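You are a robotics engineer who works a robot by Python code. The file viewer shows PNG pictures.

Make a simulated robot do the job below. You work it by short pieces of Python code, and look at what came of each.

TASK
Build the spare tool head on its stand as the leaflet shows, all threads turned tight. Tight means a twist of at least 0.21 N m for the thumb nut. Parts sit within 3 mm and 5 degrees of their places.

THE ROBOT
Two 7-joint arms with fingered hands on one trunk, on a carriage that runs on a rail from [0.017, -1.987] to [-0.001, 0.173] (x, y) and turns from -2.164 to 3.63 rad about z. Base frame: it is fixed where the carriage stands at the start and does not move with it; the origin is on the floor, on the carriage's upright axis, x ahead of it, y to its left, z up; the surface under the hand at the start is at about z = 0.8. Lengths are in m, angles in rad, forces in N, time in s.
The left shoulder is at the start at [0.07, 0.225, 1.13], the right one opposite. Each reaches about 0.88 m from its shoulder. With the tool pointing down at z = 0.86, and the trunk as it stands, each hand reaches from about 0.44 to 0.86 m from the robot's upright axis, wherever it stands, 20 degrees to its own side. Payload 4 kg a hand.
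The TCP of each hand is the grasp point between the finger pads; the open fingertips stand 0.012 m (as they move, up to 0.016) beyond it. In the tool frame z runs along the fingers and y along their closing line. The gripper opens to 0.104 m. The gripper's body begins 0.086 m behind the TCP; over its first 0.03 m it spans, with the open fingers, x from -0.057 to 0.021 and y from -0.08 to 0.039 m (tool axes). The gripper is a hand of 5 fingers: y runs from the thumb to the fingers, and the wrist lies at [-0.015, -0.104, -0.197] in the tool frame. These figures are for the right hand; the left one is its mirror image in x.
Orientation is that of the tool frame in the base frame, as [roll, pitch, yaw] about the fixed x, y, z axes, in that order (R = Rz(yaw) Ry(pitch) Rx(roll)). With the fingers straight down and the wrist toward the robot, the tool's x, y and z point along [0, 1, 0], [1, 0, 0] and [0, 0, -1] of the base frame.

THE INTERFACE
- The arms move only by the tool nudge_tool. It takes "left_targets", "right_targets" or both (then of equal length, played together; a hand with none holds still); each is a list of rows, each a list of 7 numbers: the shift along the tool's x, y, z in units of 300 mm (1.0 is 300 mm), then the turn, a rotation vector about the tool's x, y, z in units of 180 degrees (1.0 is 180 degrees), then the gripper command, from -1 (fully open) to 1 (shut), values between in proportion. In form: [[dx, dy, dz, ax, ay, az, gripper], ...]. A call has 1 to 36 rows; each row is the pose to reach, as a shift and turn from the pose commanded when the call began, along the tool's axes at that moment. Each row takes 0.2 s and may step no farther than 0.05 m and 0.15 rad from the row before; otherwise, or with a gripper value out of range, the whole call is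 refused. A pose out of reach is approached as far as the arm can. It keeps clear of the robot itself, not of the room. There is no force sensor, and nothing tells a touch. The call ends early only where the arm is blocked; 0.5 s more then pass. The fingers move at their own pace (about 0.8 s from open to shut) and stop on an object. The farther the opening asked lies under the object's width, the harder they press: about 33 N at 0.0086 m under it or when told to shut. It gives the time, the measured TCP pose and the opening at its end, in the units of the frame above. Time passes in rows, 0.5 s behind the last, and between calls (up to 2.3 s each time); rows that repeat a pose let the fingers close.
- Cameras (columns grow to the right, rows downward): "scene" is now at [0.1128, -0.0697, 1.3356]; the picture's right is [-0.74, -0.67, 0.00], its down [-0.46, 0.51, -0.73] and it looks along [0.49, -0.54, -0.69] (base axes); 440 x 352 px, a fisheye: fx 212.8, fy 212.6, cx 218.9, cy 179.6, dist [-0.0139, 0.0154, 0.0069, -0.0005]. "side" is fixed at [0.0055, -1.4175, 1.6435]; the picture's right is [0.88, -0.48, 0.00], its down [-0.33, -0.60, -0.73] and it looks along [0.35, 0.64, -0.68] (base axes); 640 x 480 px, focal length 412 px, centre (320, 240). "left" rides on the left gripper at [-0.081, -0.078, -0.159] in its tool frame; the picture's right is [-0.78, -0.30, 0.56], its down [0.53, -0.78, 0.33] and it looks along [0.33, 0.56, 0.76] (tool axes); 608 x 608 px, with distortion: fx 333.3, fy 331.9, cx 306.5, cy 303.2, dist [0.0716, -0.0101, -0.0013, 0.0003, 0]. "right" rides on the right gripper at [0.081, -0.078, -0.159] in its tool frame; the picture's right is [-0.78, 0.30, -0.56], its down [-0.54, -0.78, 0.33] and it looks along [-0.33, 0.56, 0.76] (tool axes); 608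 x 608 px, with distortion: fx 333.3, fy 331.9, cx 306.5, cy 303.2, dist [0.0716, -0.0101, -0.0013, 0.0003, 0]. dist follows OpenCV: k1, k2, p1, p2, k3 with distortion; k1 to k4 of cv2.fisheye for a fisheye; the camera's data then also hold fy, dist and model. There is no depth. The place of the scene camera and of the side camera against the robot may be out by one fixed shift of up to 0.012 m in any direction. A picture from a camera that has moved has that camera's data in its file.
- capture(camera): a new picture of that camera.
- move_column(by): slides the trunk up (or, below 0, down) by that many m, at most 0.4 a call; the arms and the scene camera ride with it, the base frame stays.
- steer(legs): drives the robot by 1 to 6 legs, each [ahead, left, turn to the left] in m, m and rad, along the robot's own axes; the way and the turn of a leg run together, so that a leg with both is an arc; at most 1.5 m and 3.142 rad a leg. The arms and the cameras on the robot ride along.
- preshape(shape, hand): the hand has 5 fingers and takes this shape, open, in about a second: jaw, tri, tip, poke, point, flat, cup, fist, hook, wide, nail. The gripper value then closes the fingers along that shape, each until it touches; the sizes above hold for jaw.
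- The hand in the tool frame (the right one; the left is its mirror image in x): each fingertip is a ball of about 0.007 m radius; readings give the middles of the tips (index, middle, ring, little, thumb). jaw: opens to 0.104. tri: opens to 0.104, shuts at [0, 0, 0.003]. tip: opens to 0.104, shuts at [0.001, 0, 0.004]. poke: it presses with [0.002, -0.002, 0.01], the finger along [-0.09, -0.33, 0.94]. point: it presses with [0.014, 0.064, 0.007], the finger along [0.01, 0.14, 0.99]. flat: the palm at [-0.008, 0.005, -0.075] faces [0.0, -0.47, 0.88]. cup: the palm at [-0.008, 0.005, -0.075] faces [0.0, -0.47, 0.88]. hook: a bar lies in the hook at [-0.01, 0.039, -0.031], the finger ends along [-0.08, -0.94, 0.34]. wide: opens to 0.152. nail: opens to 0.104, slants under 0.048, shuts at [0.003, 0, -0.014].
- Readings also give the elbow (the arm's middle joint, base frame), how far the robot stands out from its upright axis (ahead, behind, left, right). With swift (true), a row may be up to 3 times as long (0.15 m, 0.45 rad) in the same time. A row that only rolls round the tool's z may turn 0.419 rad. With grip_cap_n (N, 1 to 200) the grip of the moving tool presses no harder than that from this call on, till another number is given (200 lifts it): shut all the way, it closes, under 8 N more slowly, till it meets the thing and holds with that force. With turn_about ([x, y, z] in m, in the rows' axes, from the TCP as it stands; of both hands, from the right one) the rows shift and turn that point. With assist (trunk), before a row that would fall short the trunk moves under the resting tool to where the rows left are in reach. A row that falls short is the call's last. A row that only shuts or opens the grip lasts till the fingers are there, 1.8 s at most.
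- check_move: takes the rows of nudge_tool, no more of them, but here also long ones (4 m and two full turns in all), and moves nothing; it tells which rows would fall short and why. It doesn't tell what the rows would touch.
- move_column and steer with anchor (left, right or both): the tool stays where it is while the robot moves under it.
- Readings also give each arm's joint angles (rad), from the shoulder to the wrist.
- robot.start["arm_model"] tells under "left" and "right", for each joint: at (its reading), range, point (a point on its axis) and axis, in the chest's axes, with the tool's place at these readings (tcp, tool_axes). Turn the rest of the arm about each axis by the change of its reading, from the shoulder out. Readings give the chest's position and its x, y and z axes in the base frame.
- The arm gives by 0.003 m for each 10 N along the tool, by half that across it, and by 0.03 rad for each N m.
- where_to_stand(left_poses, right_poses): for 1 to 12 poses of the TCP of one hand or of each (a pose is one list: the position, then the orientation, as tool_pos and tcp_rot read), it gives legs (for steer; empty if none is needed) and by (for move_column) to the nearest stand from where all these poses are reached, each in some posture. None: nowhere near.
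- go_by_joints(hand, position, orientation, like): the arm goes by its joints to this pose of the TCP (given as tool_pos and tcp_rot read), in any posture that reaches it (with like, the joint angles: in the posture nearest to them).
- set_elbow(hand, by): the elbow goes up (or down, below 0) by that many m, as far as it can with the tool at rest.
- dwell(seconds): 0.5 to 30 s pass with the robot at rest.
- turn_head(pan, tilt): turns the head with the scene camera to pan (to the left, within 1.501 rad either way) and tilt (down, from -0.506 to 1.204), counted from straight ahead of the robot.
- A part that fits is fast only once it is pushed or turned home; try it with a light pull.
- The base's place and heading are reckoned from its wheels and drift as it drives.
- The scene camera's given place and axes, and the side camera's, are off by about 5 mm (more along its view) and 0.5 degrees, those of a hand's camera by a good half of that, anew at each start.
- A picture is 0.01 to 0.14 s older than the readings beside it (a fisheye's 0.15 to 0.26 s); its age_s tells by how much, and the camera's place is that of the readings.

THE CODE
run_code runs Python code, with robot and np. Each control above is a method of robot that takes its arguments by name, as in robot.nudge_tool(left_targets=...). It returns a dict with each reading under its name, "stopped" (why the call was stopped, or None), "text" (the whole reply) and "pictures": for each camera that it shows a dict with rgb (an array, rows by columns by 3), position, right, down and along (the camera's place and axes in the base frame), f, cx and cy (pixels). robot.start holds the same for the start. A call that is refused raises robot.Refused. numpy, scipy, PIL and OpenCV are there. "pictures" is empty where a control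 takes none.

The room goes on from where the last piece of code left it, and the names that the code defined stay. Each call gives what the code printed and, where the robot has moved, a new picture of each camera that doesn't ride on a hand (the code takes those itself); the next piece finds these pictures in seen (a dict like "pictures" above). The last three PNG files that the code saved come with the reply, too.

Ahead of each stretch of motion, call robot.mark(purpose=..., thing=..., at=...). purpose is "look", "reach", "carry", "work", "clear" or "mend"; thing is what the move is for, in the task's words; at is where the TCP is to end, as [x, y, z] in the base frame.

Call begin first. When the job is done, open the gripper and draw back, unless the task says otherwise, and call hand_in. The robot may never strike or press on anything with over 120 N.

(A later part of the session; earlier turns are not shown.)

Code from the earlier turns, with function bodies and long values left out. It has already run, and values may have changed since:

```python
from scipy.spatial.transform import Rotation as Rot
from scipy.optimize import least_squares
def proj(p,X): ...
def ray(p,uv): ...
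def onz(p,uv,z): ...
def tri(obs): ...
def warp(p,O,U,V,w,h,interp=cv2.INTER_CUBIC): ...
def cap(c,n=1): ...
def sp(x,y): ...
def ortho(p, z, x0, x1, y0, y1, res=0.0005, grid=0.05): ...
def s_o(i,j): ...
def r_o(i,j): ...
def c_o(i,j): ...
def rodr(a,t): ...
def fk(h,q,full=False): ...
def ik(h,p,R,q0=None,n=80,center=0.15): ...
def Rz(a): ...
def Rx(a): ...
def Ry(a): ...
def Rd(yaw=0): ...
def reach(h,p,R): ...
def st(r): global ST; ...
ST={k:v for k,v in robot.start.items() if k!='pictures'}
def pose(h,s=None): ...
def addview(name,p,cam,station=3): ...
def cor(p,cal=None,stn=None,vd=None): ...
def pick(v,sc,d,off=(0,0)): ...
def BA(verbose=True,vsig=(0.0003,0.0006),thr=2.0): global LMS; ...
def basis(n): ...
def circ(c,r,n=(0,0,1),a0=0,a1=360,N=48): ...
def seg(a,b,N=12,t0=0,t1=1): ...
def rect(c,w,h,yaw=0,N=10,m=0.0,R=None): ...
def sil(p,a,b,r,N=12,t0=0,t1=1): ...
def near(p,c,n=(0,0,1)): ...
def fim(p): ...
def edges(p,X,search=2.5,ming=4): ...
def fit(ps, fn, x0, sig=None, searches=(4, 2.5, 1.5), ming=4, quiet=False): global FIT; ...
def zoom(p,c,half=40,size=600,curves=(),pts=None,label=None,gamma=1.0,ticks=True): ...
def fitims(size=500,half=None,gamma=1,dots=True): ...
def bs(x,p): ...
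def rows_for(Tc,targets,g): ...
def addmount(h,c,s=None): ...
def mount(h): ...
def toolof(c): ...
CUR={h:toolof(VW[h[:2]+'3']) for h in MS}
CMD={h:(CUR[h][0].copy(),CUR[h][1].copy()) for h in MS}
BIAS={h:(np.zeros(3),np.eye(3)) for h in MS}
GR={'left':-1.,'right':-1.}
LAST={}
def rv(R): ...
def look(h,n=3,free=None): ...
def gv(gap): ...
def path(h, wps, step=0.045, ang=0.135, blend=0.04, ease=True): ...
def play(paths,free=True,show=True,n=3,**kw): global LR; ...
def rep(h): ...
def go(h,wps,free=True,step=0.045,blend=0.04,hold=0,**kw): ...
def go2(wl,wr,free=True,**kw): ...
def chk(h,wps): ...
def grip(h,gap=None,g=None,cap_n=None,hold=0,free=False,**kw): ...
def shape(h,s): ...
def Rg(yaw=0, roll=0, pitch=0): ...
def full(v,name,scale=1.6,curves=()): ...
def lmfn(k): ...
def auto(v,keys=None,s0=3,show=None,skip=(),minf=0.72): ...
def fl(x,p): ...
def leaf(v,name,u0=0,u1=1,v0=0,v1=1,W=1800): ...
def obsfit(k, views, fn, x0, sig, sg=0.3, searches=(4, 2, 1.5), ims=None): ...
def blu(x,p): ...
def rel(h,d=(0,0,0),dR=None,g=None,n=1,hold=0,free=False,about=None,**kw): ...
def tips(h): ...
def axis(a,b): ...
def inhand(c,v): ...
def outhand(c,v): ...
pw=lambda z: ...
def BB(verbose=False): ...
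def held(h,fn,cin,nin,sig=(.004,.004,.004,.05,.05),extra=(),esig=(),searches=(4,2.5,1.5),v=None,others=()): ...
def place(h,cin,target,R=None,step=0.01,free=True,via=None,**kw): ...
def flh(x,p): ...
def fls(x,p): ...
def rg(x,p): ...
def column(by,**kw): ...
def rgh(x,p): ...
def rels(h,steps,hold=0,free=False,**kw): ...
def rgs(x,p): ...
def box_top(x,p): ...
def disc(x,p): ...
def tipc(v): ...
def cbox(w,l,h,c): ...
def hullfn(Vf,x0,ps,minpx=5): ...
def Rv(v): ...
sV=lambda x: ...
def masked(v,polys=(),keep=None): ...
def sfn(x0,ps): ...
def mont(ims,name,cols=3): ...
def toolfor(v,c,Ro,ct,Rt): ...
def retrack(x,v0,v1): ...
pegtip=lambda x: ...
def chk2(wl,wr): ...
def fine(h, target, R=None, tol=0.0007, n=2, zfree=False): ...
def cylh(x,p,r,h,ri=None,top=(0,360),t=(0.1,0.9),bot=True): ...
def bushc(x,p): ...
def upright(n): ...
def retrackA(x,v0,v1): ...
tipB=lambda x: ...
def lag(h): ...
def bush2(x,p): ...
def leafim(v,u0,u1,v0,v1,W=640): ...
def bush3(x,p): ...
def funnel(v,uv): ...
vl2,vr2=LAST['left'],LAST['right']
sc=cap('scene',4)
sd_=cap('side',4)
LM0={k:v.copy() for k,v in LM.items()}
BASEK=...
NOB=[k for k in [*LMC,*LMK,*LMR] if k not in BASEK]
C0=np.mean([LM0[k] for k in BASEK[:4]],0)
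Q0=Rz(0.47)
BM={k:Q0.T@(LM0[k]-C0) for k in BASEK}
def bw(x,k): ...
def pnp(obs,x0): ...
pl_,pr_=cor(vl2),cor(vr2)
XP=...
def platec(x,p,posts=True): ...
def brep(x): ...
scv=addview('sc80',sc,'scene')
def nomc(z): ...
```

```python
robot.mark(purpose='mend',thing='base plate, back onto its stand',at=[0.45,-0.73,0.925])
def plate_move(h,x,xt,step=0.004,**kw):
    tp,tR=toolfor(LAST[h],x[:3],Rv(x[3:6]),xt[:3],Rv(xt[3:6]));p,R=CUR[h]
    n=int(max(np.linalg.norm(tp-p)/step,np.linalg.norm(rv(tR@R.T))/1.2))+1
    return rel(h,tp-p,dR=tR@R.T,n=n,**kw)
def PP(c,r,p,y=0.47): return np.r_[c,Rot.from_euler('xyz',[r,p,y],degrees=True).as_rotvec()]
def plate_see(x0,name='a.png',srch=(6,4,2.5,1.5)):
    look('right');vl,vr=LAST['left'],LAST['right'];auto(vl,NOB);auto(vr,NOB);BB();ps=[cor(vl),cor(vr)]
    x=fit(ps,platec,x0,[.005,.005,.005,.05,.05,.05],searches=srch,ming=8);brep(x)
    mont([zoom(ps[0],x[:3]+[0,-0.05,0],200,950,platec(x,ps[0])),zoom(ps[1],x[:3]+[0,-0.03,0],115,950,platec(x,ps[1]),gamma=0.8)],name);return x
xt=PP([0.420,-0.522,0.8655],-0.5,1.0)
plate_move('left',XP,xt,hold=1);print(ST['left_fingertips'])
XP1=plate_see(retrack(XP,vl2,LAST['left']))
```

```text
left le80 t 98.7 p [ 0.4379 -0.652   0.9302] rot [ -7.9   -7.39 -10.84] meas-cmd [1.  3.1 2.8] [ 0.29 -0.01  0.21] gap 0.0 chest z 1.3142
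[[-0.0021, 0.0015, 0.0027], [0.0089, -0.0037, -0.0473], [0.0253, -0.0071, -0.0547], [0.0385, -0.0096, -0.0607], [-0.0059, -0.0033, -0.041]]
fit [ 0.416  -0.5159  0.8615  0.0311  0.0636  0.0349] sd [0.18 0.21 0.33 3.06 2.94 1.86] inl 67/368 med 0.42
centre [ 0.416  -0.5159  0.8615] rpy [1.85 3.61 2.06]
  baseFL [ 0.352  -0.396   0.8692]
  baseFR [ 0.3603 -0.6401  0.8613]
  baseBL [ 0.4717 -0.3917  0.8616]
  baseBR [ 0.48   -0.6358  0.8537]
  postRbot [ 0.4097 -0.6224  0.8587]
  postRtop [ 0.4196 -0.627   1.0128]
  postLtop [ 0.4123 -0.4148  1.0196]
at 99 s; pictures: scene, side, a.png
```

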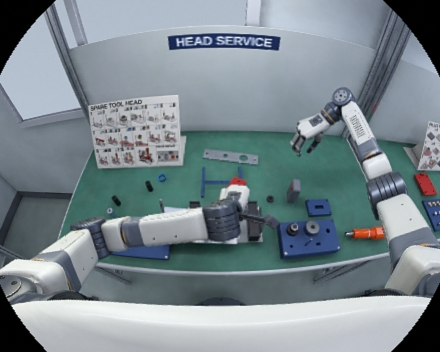

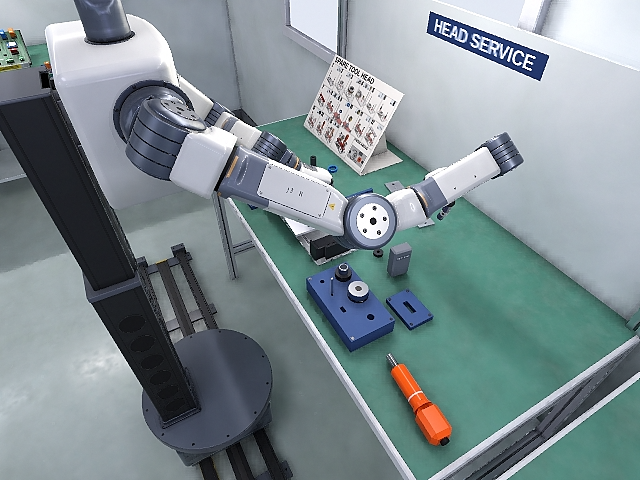

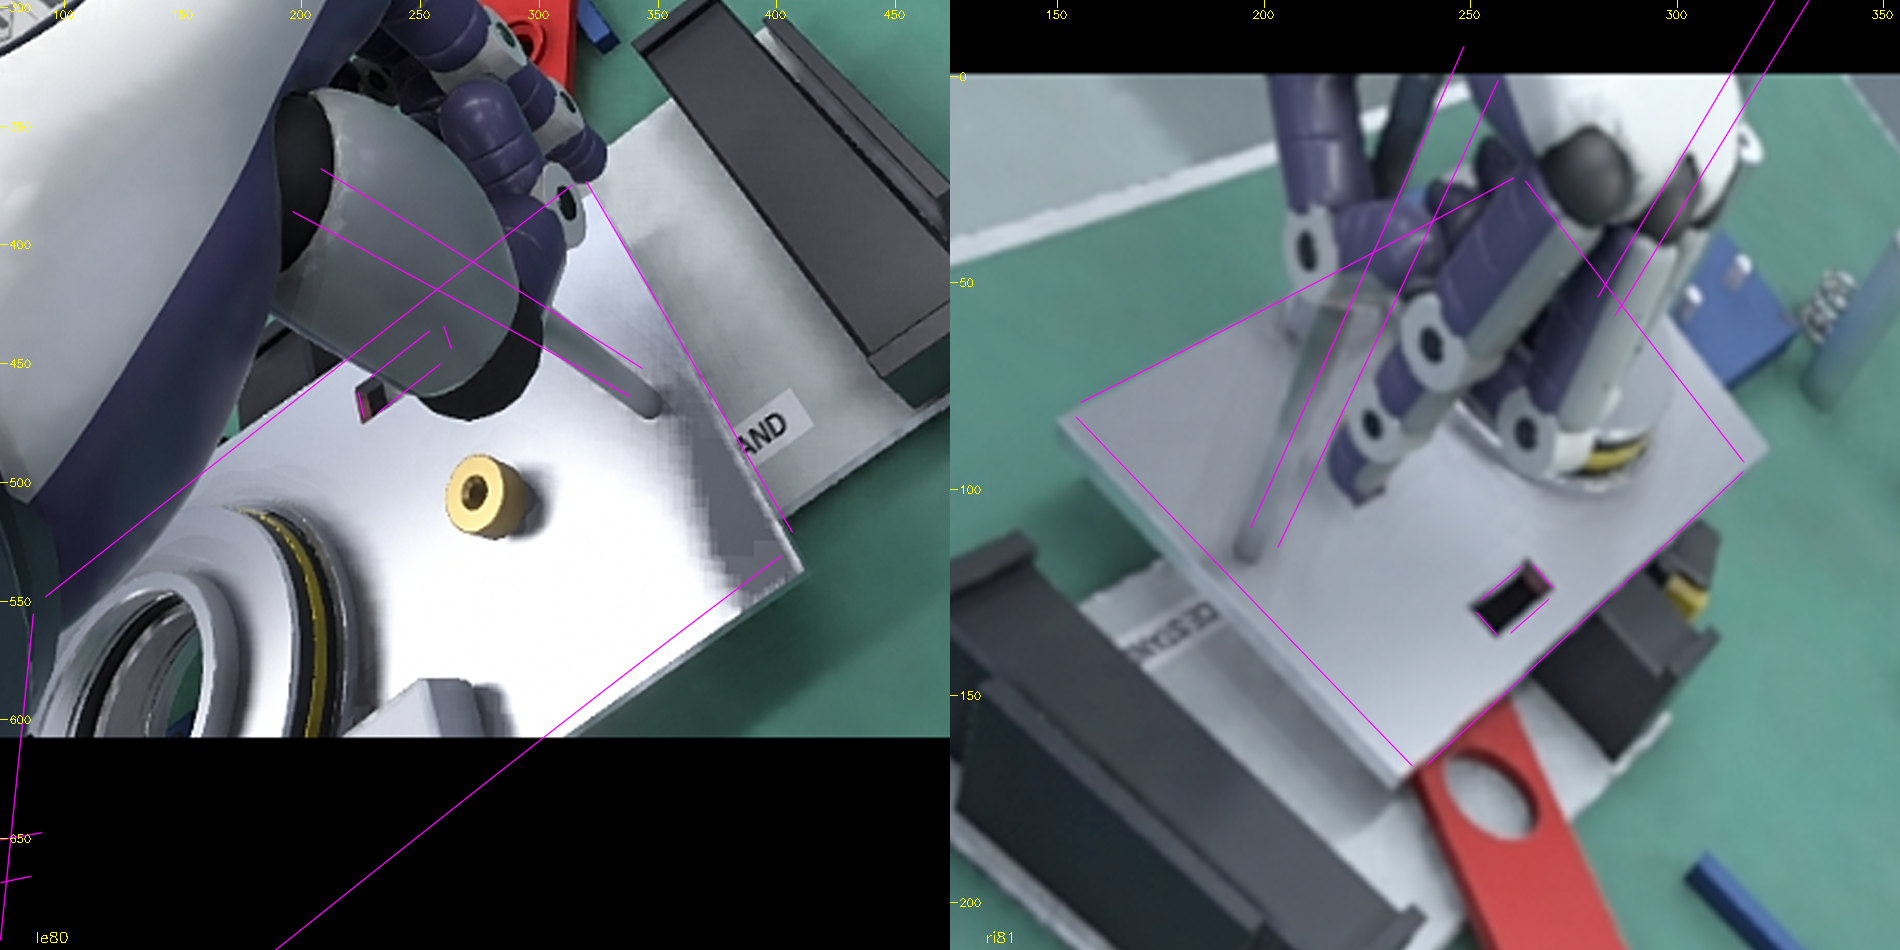

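```python
pl_,pr_=cor(LAST['left']),cor(LAST['right'])
XP1=pnp([(pl_,'baseFR',[411.5,537]),(pl_,'postRbot',[345.5,467]),(pl_,'bushtop',[273,503.5]),(pr_,'baseFR',[150,83]),(pr_,'baseBR',[231.5,169]),(pr_,'baseBL',[322.5,90]),(pr_,'postRbot',[196,115]),(pr_,'slot',[260,126.3])],XP)
brep(XP1)
for k in ['postRbot','postRtop']: print(k,'in left tool',inhand(bw(XP1,k),LAST['left']))
mont([zoom(pr_,[235,50],55,950,platec(XP1,pr_),gamma=0.7),zoom(pl_,[270,400],90,950,platec(XP1,pl_),gamma=0.7)],'a.png')
```

```text
[ 0.6  0.   1.3  0.4 -0.9  0.   0.4 -0.5  1.5  0.7  0.2  0.3 -0.   0.5  0.2 -0.2]
centre [ 0.4158 -0.5145  0.8636] rpy [6.28 3.26 0.65]
  baseFL [ 0.3552 -0.3937  0.8804]
  baseFR [ 0.3565 -0.6367  0.8537]
  baseBL [ 0.475  -0.3924  0.8735]
  baseBR [ 0.4763 -0.6353  0.8468]
  postRbot [ 0.4063 -0.6202  0.8526]
  postRtop [ 0.4152 -0.637   1.0059]
  postLtop [ 0.4142 -0.4259  1.0291]
postRbot in left tool [ 0.035  -0.0467  0.0681]
postRtop in left tool [-0.0004 -0.0152 -0.079 ]
at 99 s; pictures: a.png
```

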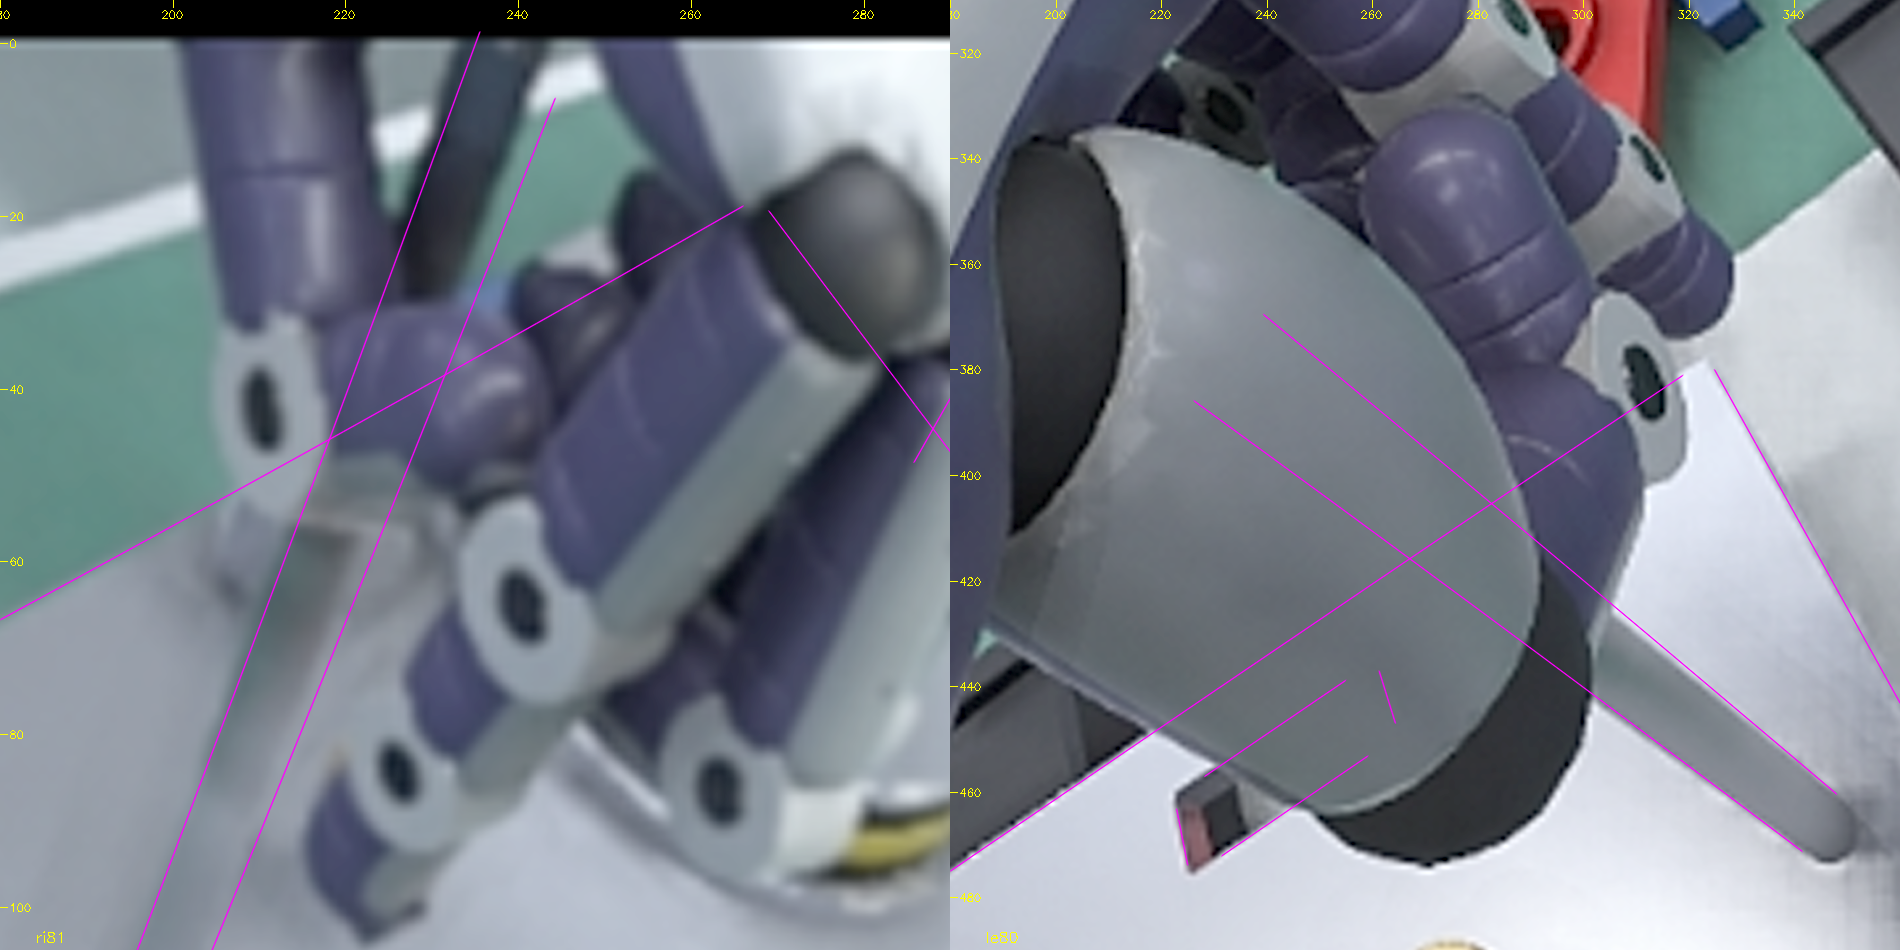

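```python
va=LAST['right']
rels('left',[([0,-0.006,0.008],4)],hold=2);print(ST['left_fingertips']);look('right');pr_=cor(LAST['right']);pl_=cor(LAST['left'])
mont([zoom(pr_,[235,90],95,950,platec(XP1,pr_),gamma=0.7),zoom(pl_,[300,450],130,950,platec(XP1,pl_),gamma=0.7)],'a.png')
```

```text
left le82 t 100.2 p [ 0.4393 -0.6582  0.9362] rot [ -7.93  -7.44 -10.85] meas-cmd [2.3 2.8 0.7] [ 0.26 -0.06  0.2 ] gap 0.0 chest z 1.3142
[[-0.0021, 0.0015, 0.0027], [0.0089, -0.0037, -0.0473], [0.0253, -0.0071, -0.0547], [0.0385, -0.0096, -0.0607], [-0.0059, -0.0033, -0.041]]
at 100 s; pictures: scene, side, a.png
```

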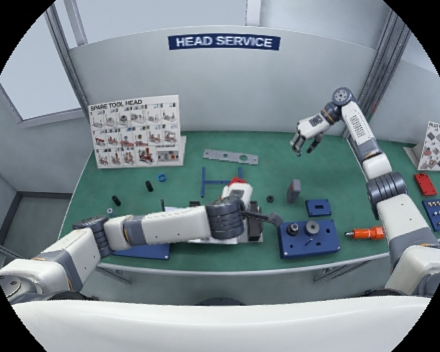

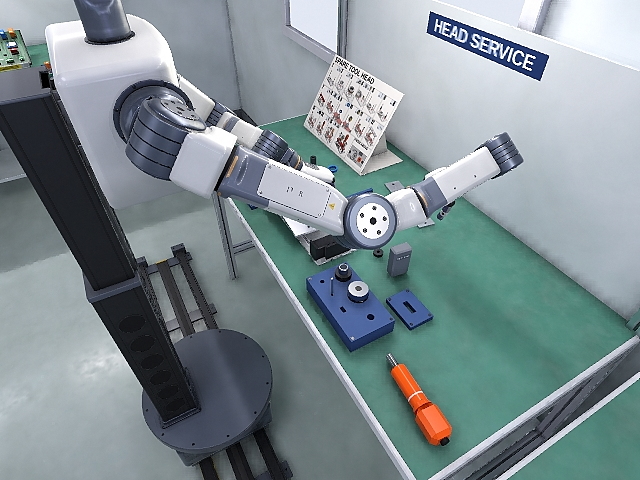

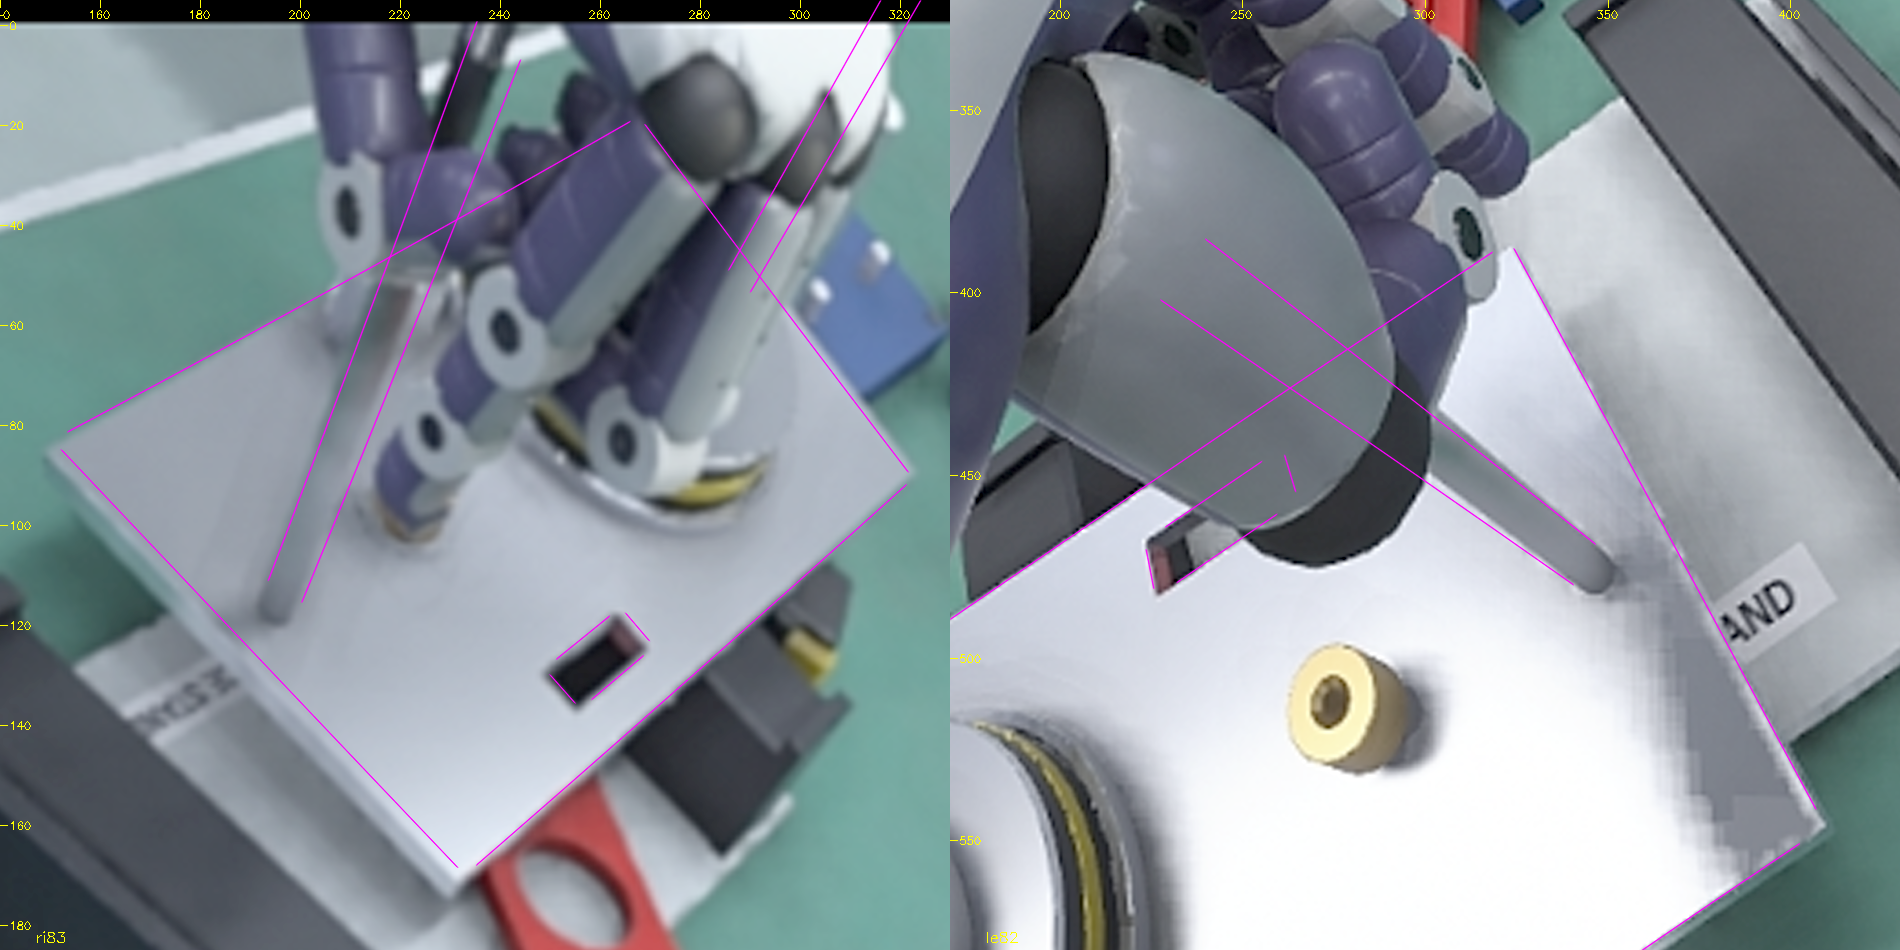

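```python
ax_=Rv(XP[3:6])[:,2]
rels('left',[(ax_*0.05,6)],hold=1);print(ST['left_fingertips']);look('right');pr_=cor(LAST['right']);pl_=cor(LAST['left'])
mont([zoom(pr_,[235,90],95,950,platec(XP,pr_),gamma=0.7),zoom(pl_,[300,450],130,950,platec(XP,pl_),gamma=0.7)],'a.png')
print(inhand(bw(XP,'postRtop'),LAST['left']))
```

```text
left le84 t 101.9 p [ 0.441  -0.664   0.9856] rot [ -7.92  -7.33 -10.89] meas-cmd [1.2 3.2 0.6] [0.29 0.05 0.15] gap 0.0 chest z 1.3163
[[-0.0021, 0.0015, 0.0027], [0.0089, -0.0037, -0.0473], [0.0253, -0.0071, -0.0547], [0.0385, -0.0096, -0.0607], [-0.0059, -0.0033, -0.041]]
[ 0.0162 -0.0286 -0.0241]
at 102 s; pictures: scene, side, a.png
```

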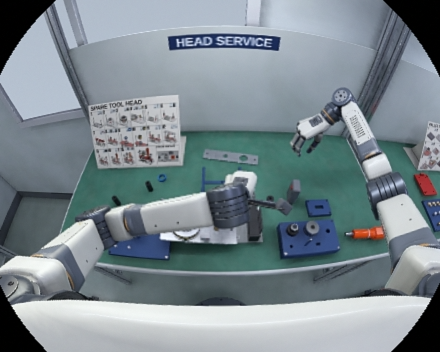

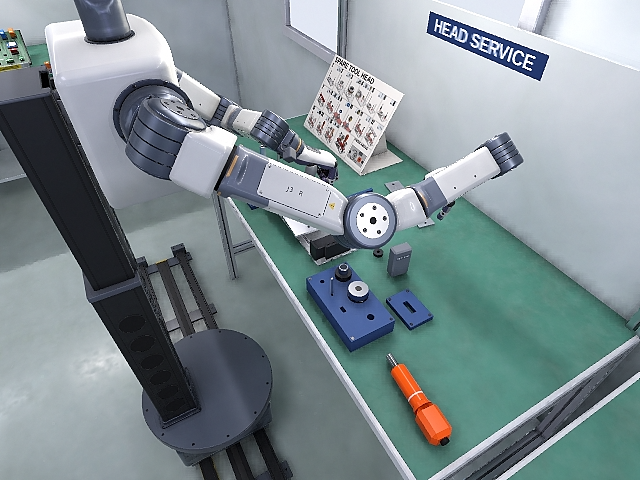

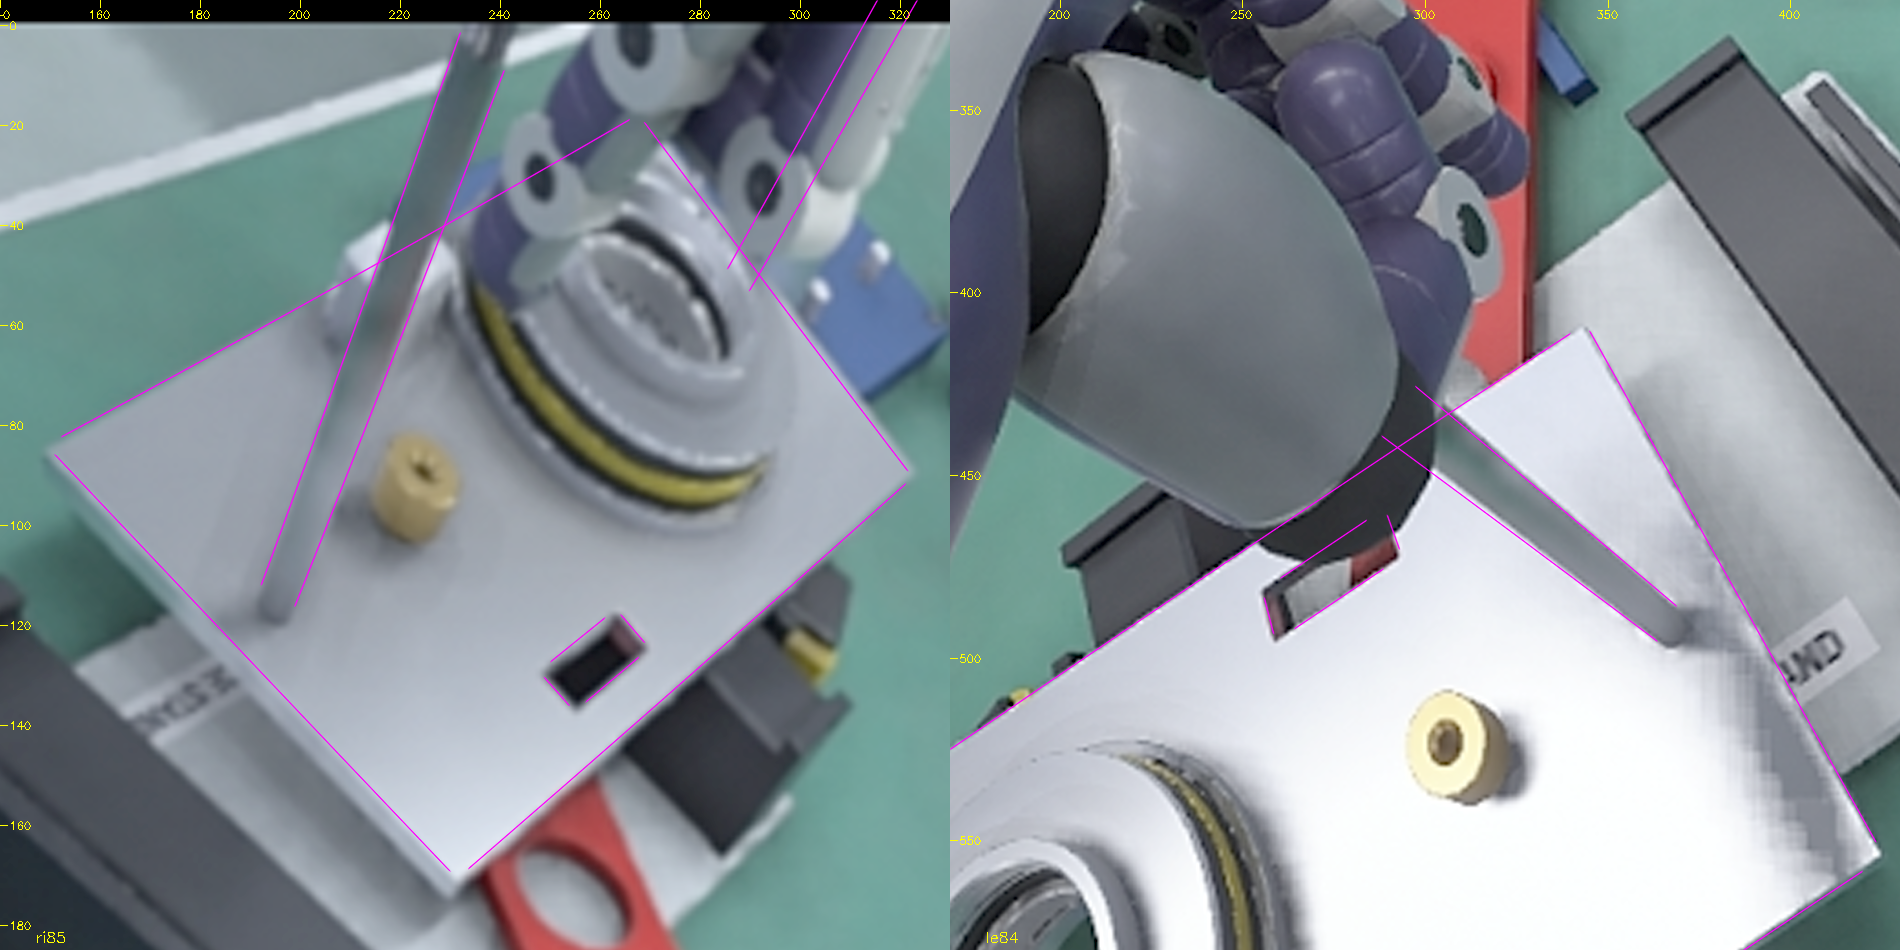

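```python
BIAS['left']=(np.array([1.2,2.5,1.5])/1000,np.eye(3))
Qt=Rv(XP[3:6]);RL=Qt@Rg(-25,0,2);RR=Qt@Rg(25,0,2)
gl=bw(XP,[-0.01,0.1062,0.1295]);gr=bw(XP,[-0.01,-0.1062,0.1295]);print(gl,gr)
go('left',[(CUR['left'][0]+[0,-0.003,0.06],None,None,0.03),([0.43,-0.55,1.10],Rg(-18,0,4)),(gl+ax_*0.095,RL)],free=False)
shape('left','tri')
WL=[(gl+ax_*0.05,RL,gv(0.03),0.015)];WR=[([0.50,-0.74,1.08],Rg(55),gv(0.03)),(gr+ax_*0.085,RR),(gr+ax_*0.05,RR,None,0.015)]
chk2([CUR['left']]*2+WL+[(gl,RL)],WR+[(gr,RR)])
```

```text
[ 0.4123 -0.4252  1.0043] [ 0.4127 -0.636   0.9786]
left le86 t 104.2 p [ 0.4179 -0.437   1.1024] rot [  5.02   3.87 -24.84] meas-cmd [1.3 2.1 5.4] [ 0.07 -0.06 -0.22] gap 0.0 chest z 1.3161
tri [[-0.0084, 0.0561, 0.0031], [0.0092, 0.055, 0.0046], [0.0253, -0.0071, -0.0547], [0.0371, -0.0092, -0.0623], [-0.0008, -0.0573, 0.0034]] 0.0957
every row is in reach
at 106 s; pictures: scene, side
```

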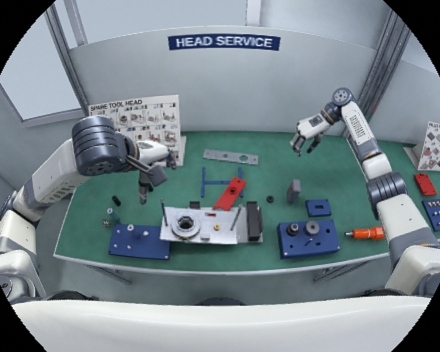

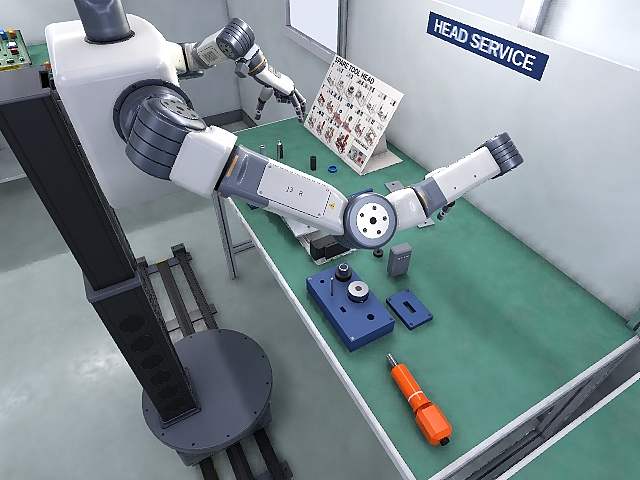

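```python
BIAS['right']=(np.array([0.2,0,0])/1000,np.eye(3))
pl=path('left',WL);pr=path('right',WR)
play({'left':pl,'right':pr+[pr[-1]]},free=False)
vl,vr=LAST['left'],LAST['right'];print(auto(vl,NOB),auto(vr,NOB));BB();ps=[cor(vl),cor(vr),cor('le84'),cor('ri85')]
def platec2(x,p): return platec(x,p)+[circ(bw(x,'post%stop'%s),0.0036,Rv(x[3:6])[:,2],N=16) for s in 'LR']
x=fit(ps,platec2,XP,[.003,.003,.003,.02,.02,.02],searches=(3,2,1.5),ming=8);brep(x);XP2=x
mont([zoom(p,[304,304],304,950,platec2(x,p)+tipc(p['name'])) for p in ps[:2]],'a.png')
```

```text
left le87 t 110.6 p [ 0.4138 -0.4328  1.0556] rot [  5.27   3.92 -24.64] meas-cmd [-0.2  0.9  3.2] [ 0.32 -0.11 -0.04] gap 0.0294 chest z 1.3159
right ri88 t 110.6 p [ 0.413  -0.6415  1.0268] rot [ 7.7  -1.6  24.78] meas-cmd [-2.4  0.6 -1.4] [-0.14  0.34 -0.25] gap 0.0299 chest z 1.3159
['greyholeL', 'greymid', 'greybig', 'greyholeR', 'redhole', 'pegFR', 'blk2top'] ['greyholeL', 'Hscrew', 'rackBL', 'holdBL', 'holdBR', 'holdFL', 'blk1top', 'blk2top']
fit [ 0.4157 -0.5158  0.8626  0.1277  0.0524  0.0071] sd [0.06 0.06 0.12 0.79 0.74 0.68] inl 426/864 med 0.28
centre [ 0.4157 -0.5158  0.8626] rpy [7.33 2.97 0.6 ]
  baseFL [ 0.3553 -0.3952  0.8813]
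  baseFR [ 0.3562 -0.6376  0.8501]
  baseBL [ 0.4751 -0.3939  0.8751]
  baseBR [ 0.4761 -0.6363  0.8439]
  postRbot [ 0.4061 -0.6212  0.8496]
  postRtop [ 0.4143 -0.6408  1.0026]
  postLtop [ 0.4135 -0.4302  1.0297]
at 111 s; pictures: scene, side, a.png
```

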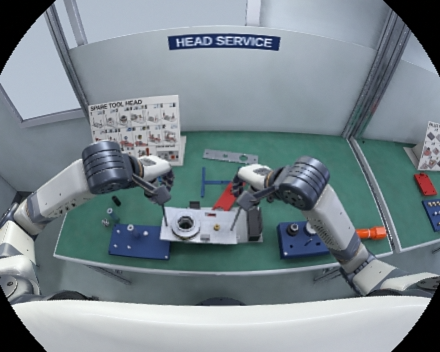

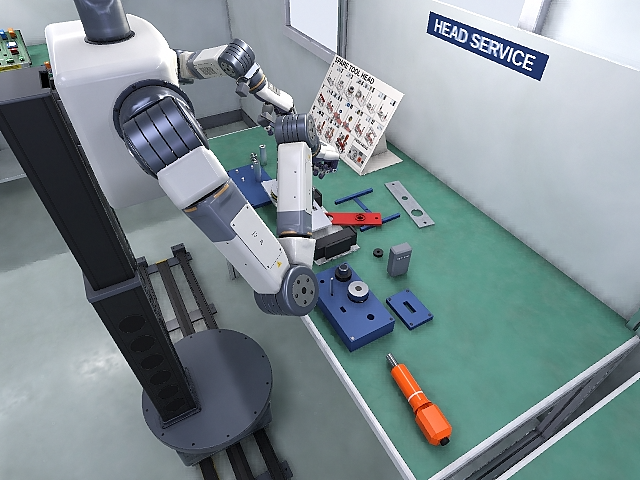

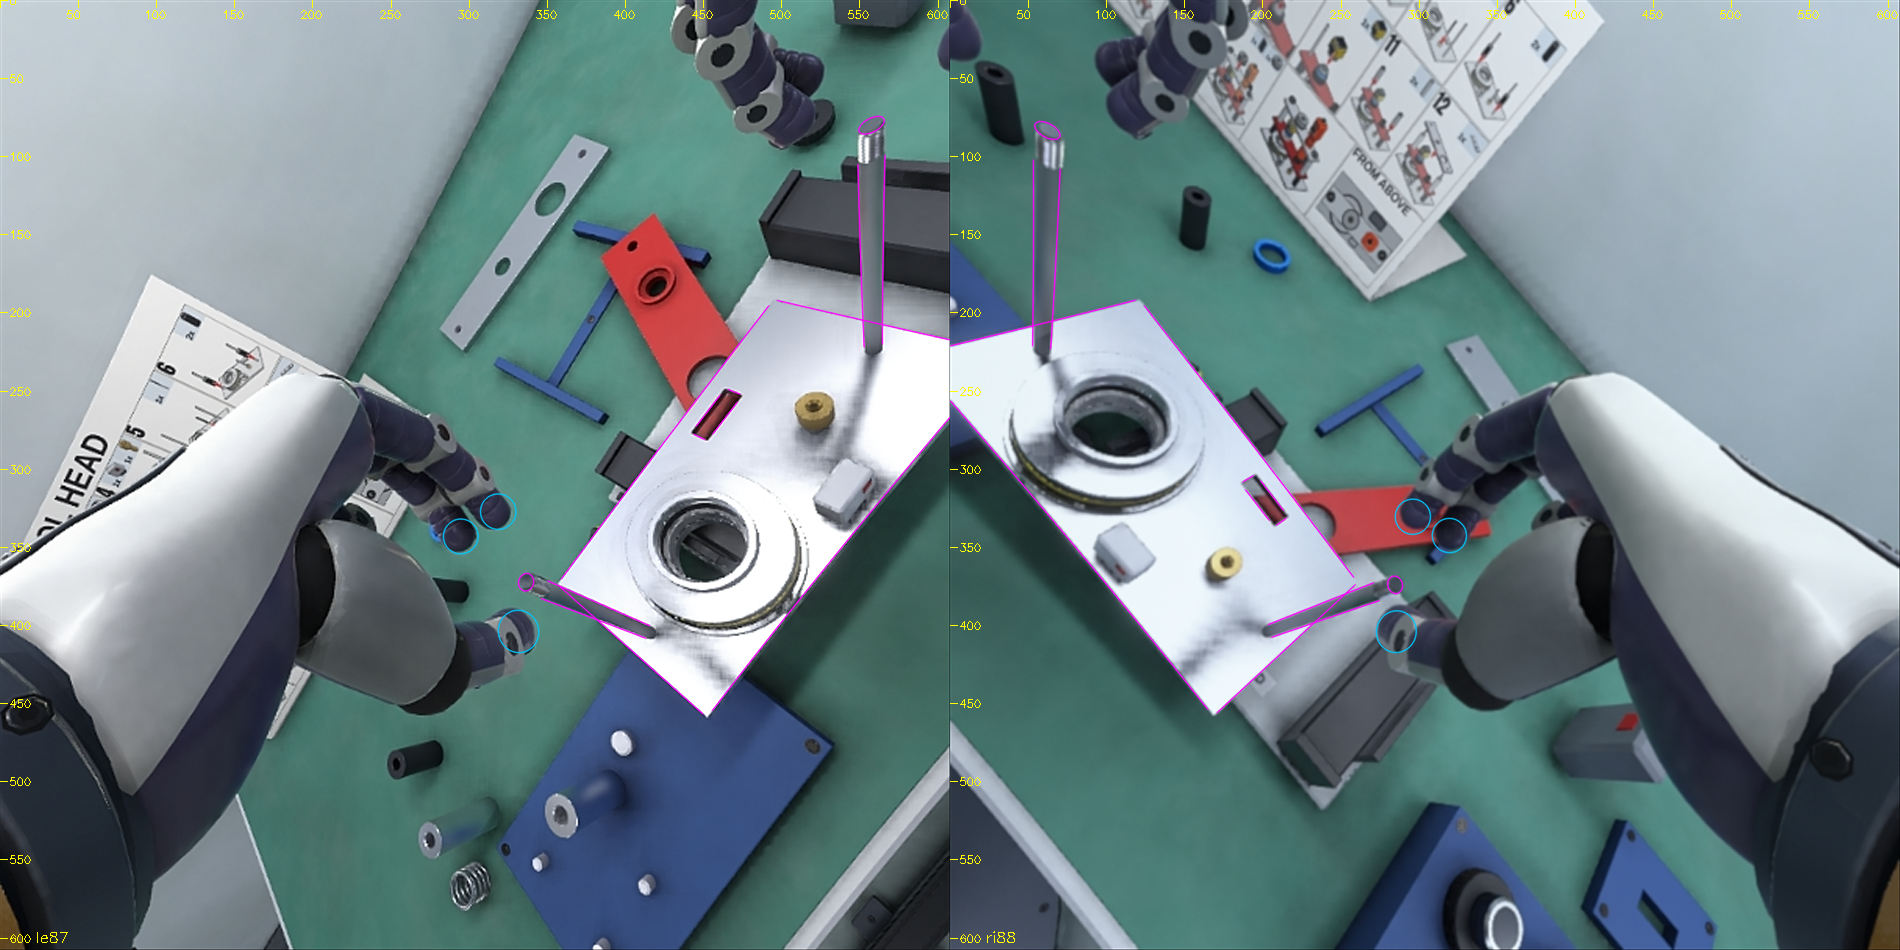

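```python
def rel2(d,n=3,hold=1,g=None,**kw):
    # d: {hand:(dp,dR)} about each TCP
    P_={}
    for h,(dp,dR) in d.items():
        p,R=CMD[h];w=np.zeros(3) if dR is None else Rot.from_matrix(dR).as_rotvec();g1=GR[h] if g is None else g
        v=[(p+np.asarray(dp)*i/n,Rv(w*i/n)@R,GR[h]+(g1-GR[h])*i/n) for i in range(1,n+1)];P_[h]=v+[v[-1]]*hold
    return play(P_,free=False,**kw)
G={'left':bw(XP2,[-0.01,0.1062,0.1295]),'right':bw(XP2,[-0.01,-0.1062,0.1295])}
G={h:G[h]-CUR[h][1][:,1]*0.001 for h in G}
rel2({h:(G[h]-CUR[h][0],None) for h in G},n=6)
print({h:np.round((CUR[h][0]-G[h])*1000,1) for h in G})
```

```text
left le89 t 112.4 p [ 0.4127 -0.4288  1.0058] rot [  5.18   3.95 -24.6 ] meas-cmd [ 1.2 -1.3  4. ] [ 0.25 -0.05  0.01] gap 0.0294 chest z 1.3159
right ri90 t 112.4 p [ 0.4139 -0.6408  0.9791] rot [ 7.6  -1.78 24.76] meas-cmd [-0.5 -2.2 -0.1] [-0.16  0.14 -0.27] gap 0.0299 chest z 1.3159
{'left': array([ 1.4, -2.2,  0.8]), 'right': array([ 1.9, -2.8,  1.3])}
at 112 s; pictures: scene, side
```

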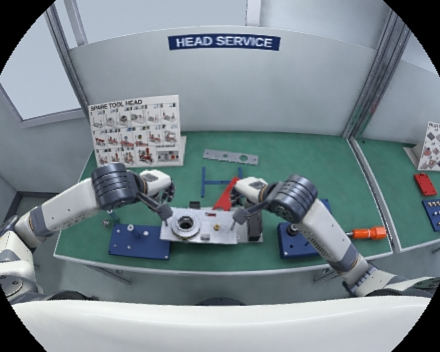

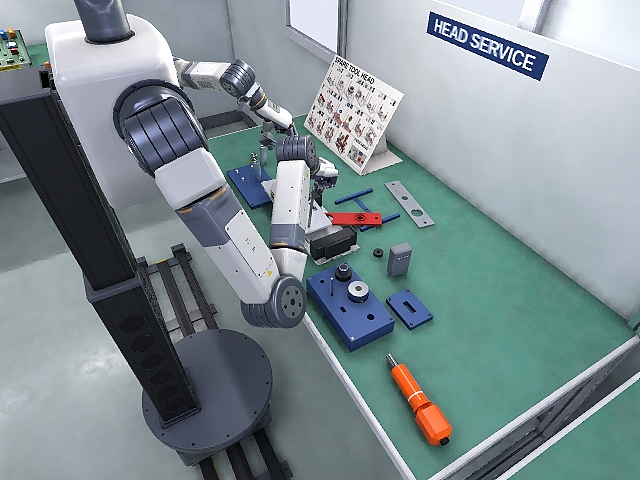

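```python
rel2({h:((G[h]-CUR[h][0])*[1,1,0],None) for h in G},n=1,hold=1)
print({h:np.round((CUR[h][0]-G[h])*1000,1) for h in G})
rel2({h:(np.zeros(3),None) for h in G},n=1,hold=3,g=1,grip_cap_n=20)
for h in G: print(tips(h))
def pfit(x0,srch=(3,2,1.5),show=True):
    vl,vr=LAST['left'],LAST['right'];auto(vl,NOB);auto(vr,NOB);BB();ps=[cor(vl),cor(vr)]
    x=fit(ps,platec,x0,[.003,.003,.003,.02,.02,.02],searches=srch,ming=8);print('centre-nom',np.round((x[:3]-C0)*1000,1),'rpy',np.round(Rot.from_rotvec(x[3:6]).as_euler('xyz',degrees=True),2))
    mont([zoom(p,c,215,950,platec(x,p)+[(q,1) for q in nomc(0)]) for p,c in zip(ps,([400,290],[210,290]))],'a.png');return x
XP3=pfit(XP2)
```

```text
left le91 t 113.0 p [ 0.4113 -0.4242  1.0047] rot [  5.22   3.94 -24.64] meas-cmd [1.3 1.1 2.9] [ 0.28 -0.07 -0.03] gap 0.0294 chest z 1.3159
right ri92 t 113.0 p [ 0.4124 -0.637   0.9791] rot [ 7.61 -1.82 24.82] meas-cmd [-0.1 -1.1 -0.1] [-0.13  0.1  -0.21] gap 0.0299 chest z 1.3159
{'left': array([ 0. ,  2.4, -0.3]), 'right': array([0.4, 1. , 1.3])}
left le93 t 115.3 p [ 0.4119 -0.4225  1.0036] rot [  5.34   4.09 -24.47] meas-cmd [1.8 2.7 1.8] [0.46 0.02 0.12] gap 0.0007 chest z 1.3158
right ri94 t 115.3 p [ 0.4123 -0.6387  0.9774] rot [ 7.54 -1.67 24.67] meas-cmd [-0.2 -2.8 -1.9] [-0.26  0.22 -0.36] gap 0.0 chest z 1.3158
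[[-0.0077  0.0044  0.0024]
 [ 0.0089  0.0033  0.002 ]
 [-0.0003  0.0031 -0.0003]]
[[ 0.0057 -0.0026  0.0018]
 [-0.0113 -0.0025  0.0012]
 [-0.0007 -0.0043  0.0008]]
fit [ 0.4168 -0.5157  0.862   0.1134  0.0532 -0.0041] sd [0.31 0.1  0.28 1.59 2.88 1.81] inl 77/368 med 0.44
centre-nom [-28.   80.8   1.6] rpy [ 6.5   3.06 -0.06]
at 115 s; pictures: scene, side, a.png
```

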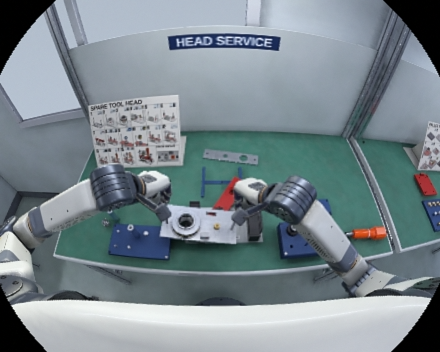

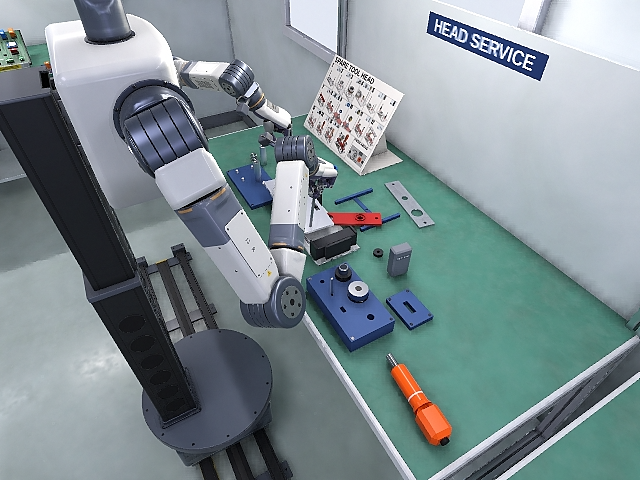

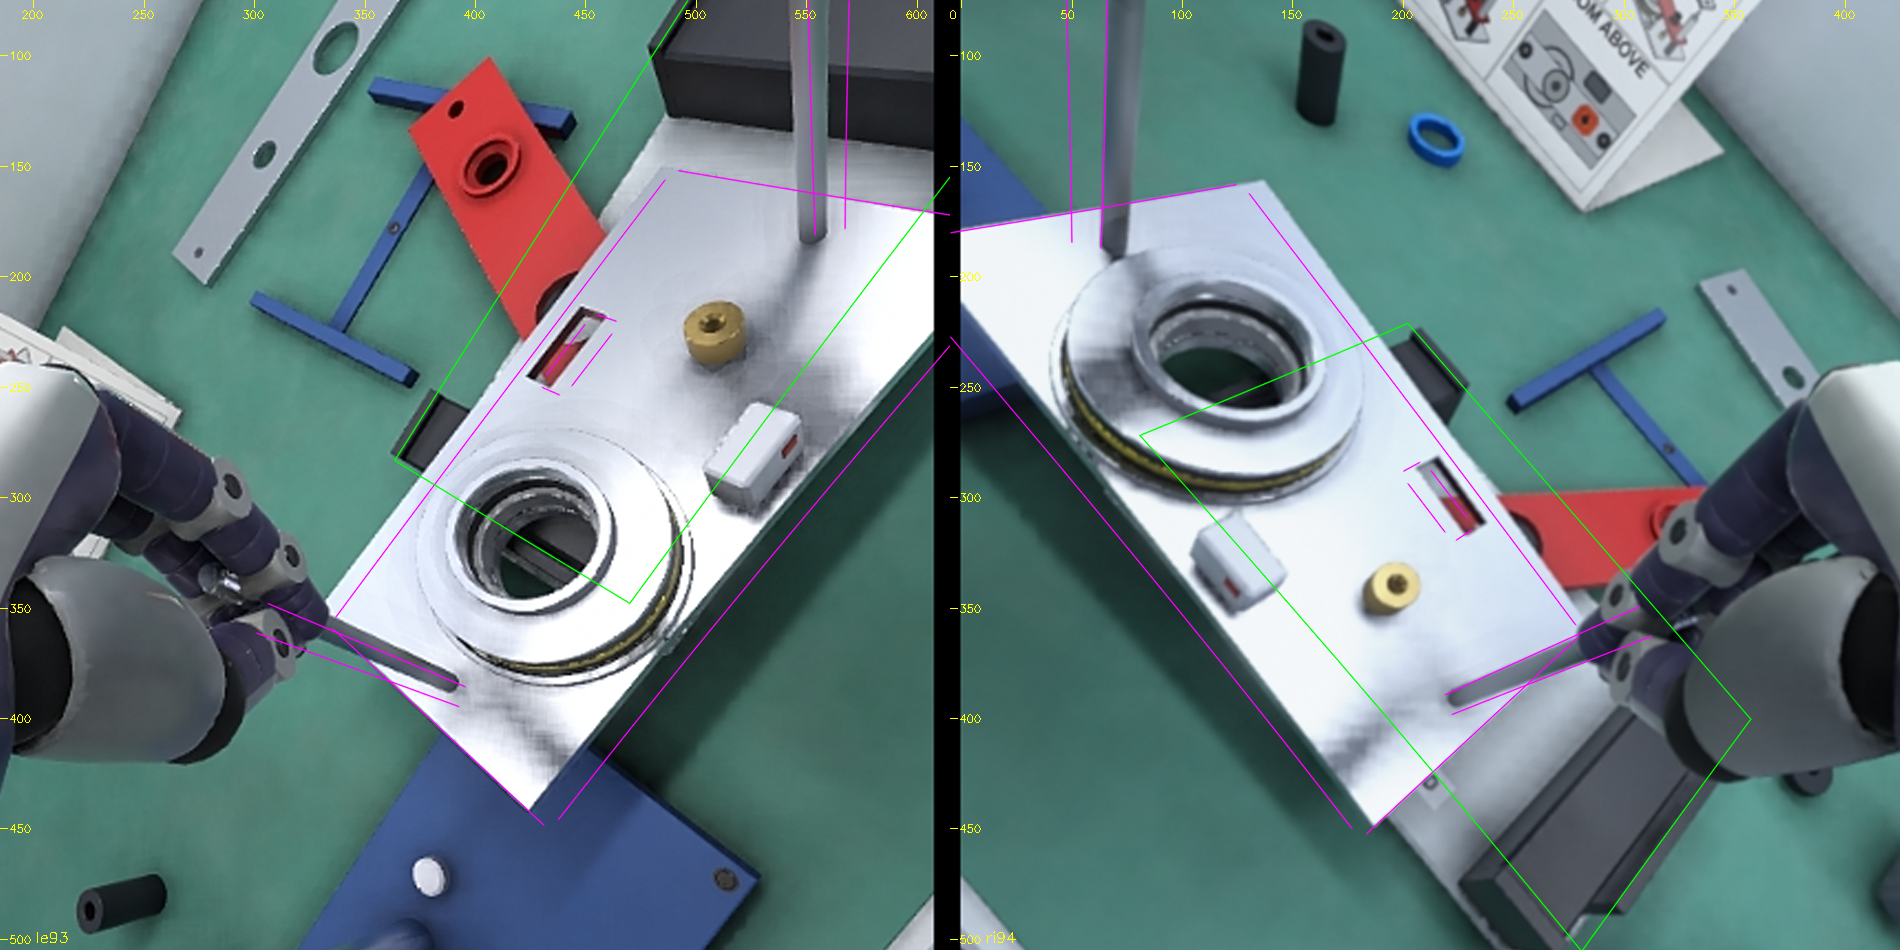

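```python
x0=XP2.copy();x0[0]+=0.008
XP3=pfit(x0,srch=(6,4,2.5,1.5));brep(XP3)
for h,s in[('left','L'),('right','R')]:
    a,b=inhand(bw(XP3,'post%sbot'%s),LAST[h]),inhand(bw(XP3,'post%stop'%s),LAST[h]);t=(0.002-a[2])/(b[2]-a[2]);print(h,'post at tips',(a+t*(b-a))*1000,'top',b*1000)
mont([zoom(cor(LAST[h]),CUR[h][0]+[0,0,0.008],55,900,platec(XP3,cor(LAST[h]))+tipc(LAST[h]),gamma=0.6) for h in G],'b.png')
```

```text
fit [ 0.4242 -0.5164  0.8615  0.1253  0.0488 -0.0157] sd [0.08 0.07 0.16 1.12 1.31 0.88] inl 271/368 med 0.16
centre-nom [-20.5  80.1   1. ] rpy [ 7.16  2.85 -0.73]
centre [ 0.4242 -0.5164  0.8615] rpy [ 7.16  2.85 -0.73]
  baseFL [ 0.3666 -0.3944  0.8797]
  baseFR [ 0.362  -0.6369  0.8492]
  baseBL [ 0.4864 -0.396   0.8737]
  baseBR [ 0.4819 -0.6384  0.8433]
  postRbot [ 0.4122 -0.6217  0.8487]
  postRtop [ 0.4196 -0.641   1.0019]
  postLtop [ 0.4236 -0.4303  1.0283]
left post at tips [ 0.2214 11.4348  2.    ] top [  0.1884  12.1093 -25.7141]
right post at tips [-1.8832  5.8171  2.    ] top [ -1.9528   6.3486 -24.7612]
at 115 s; pictures: a.png, b.png
```

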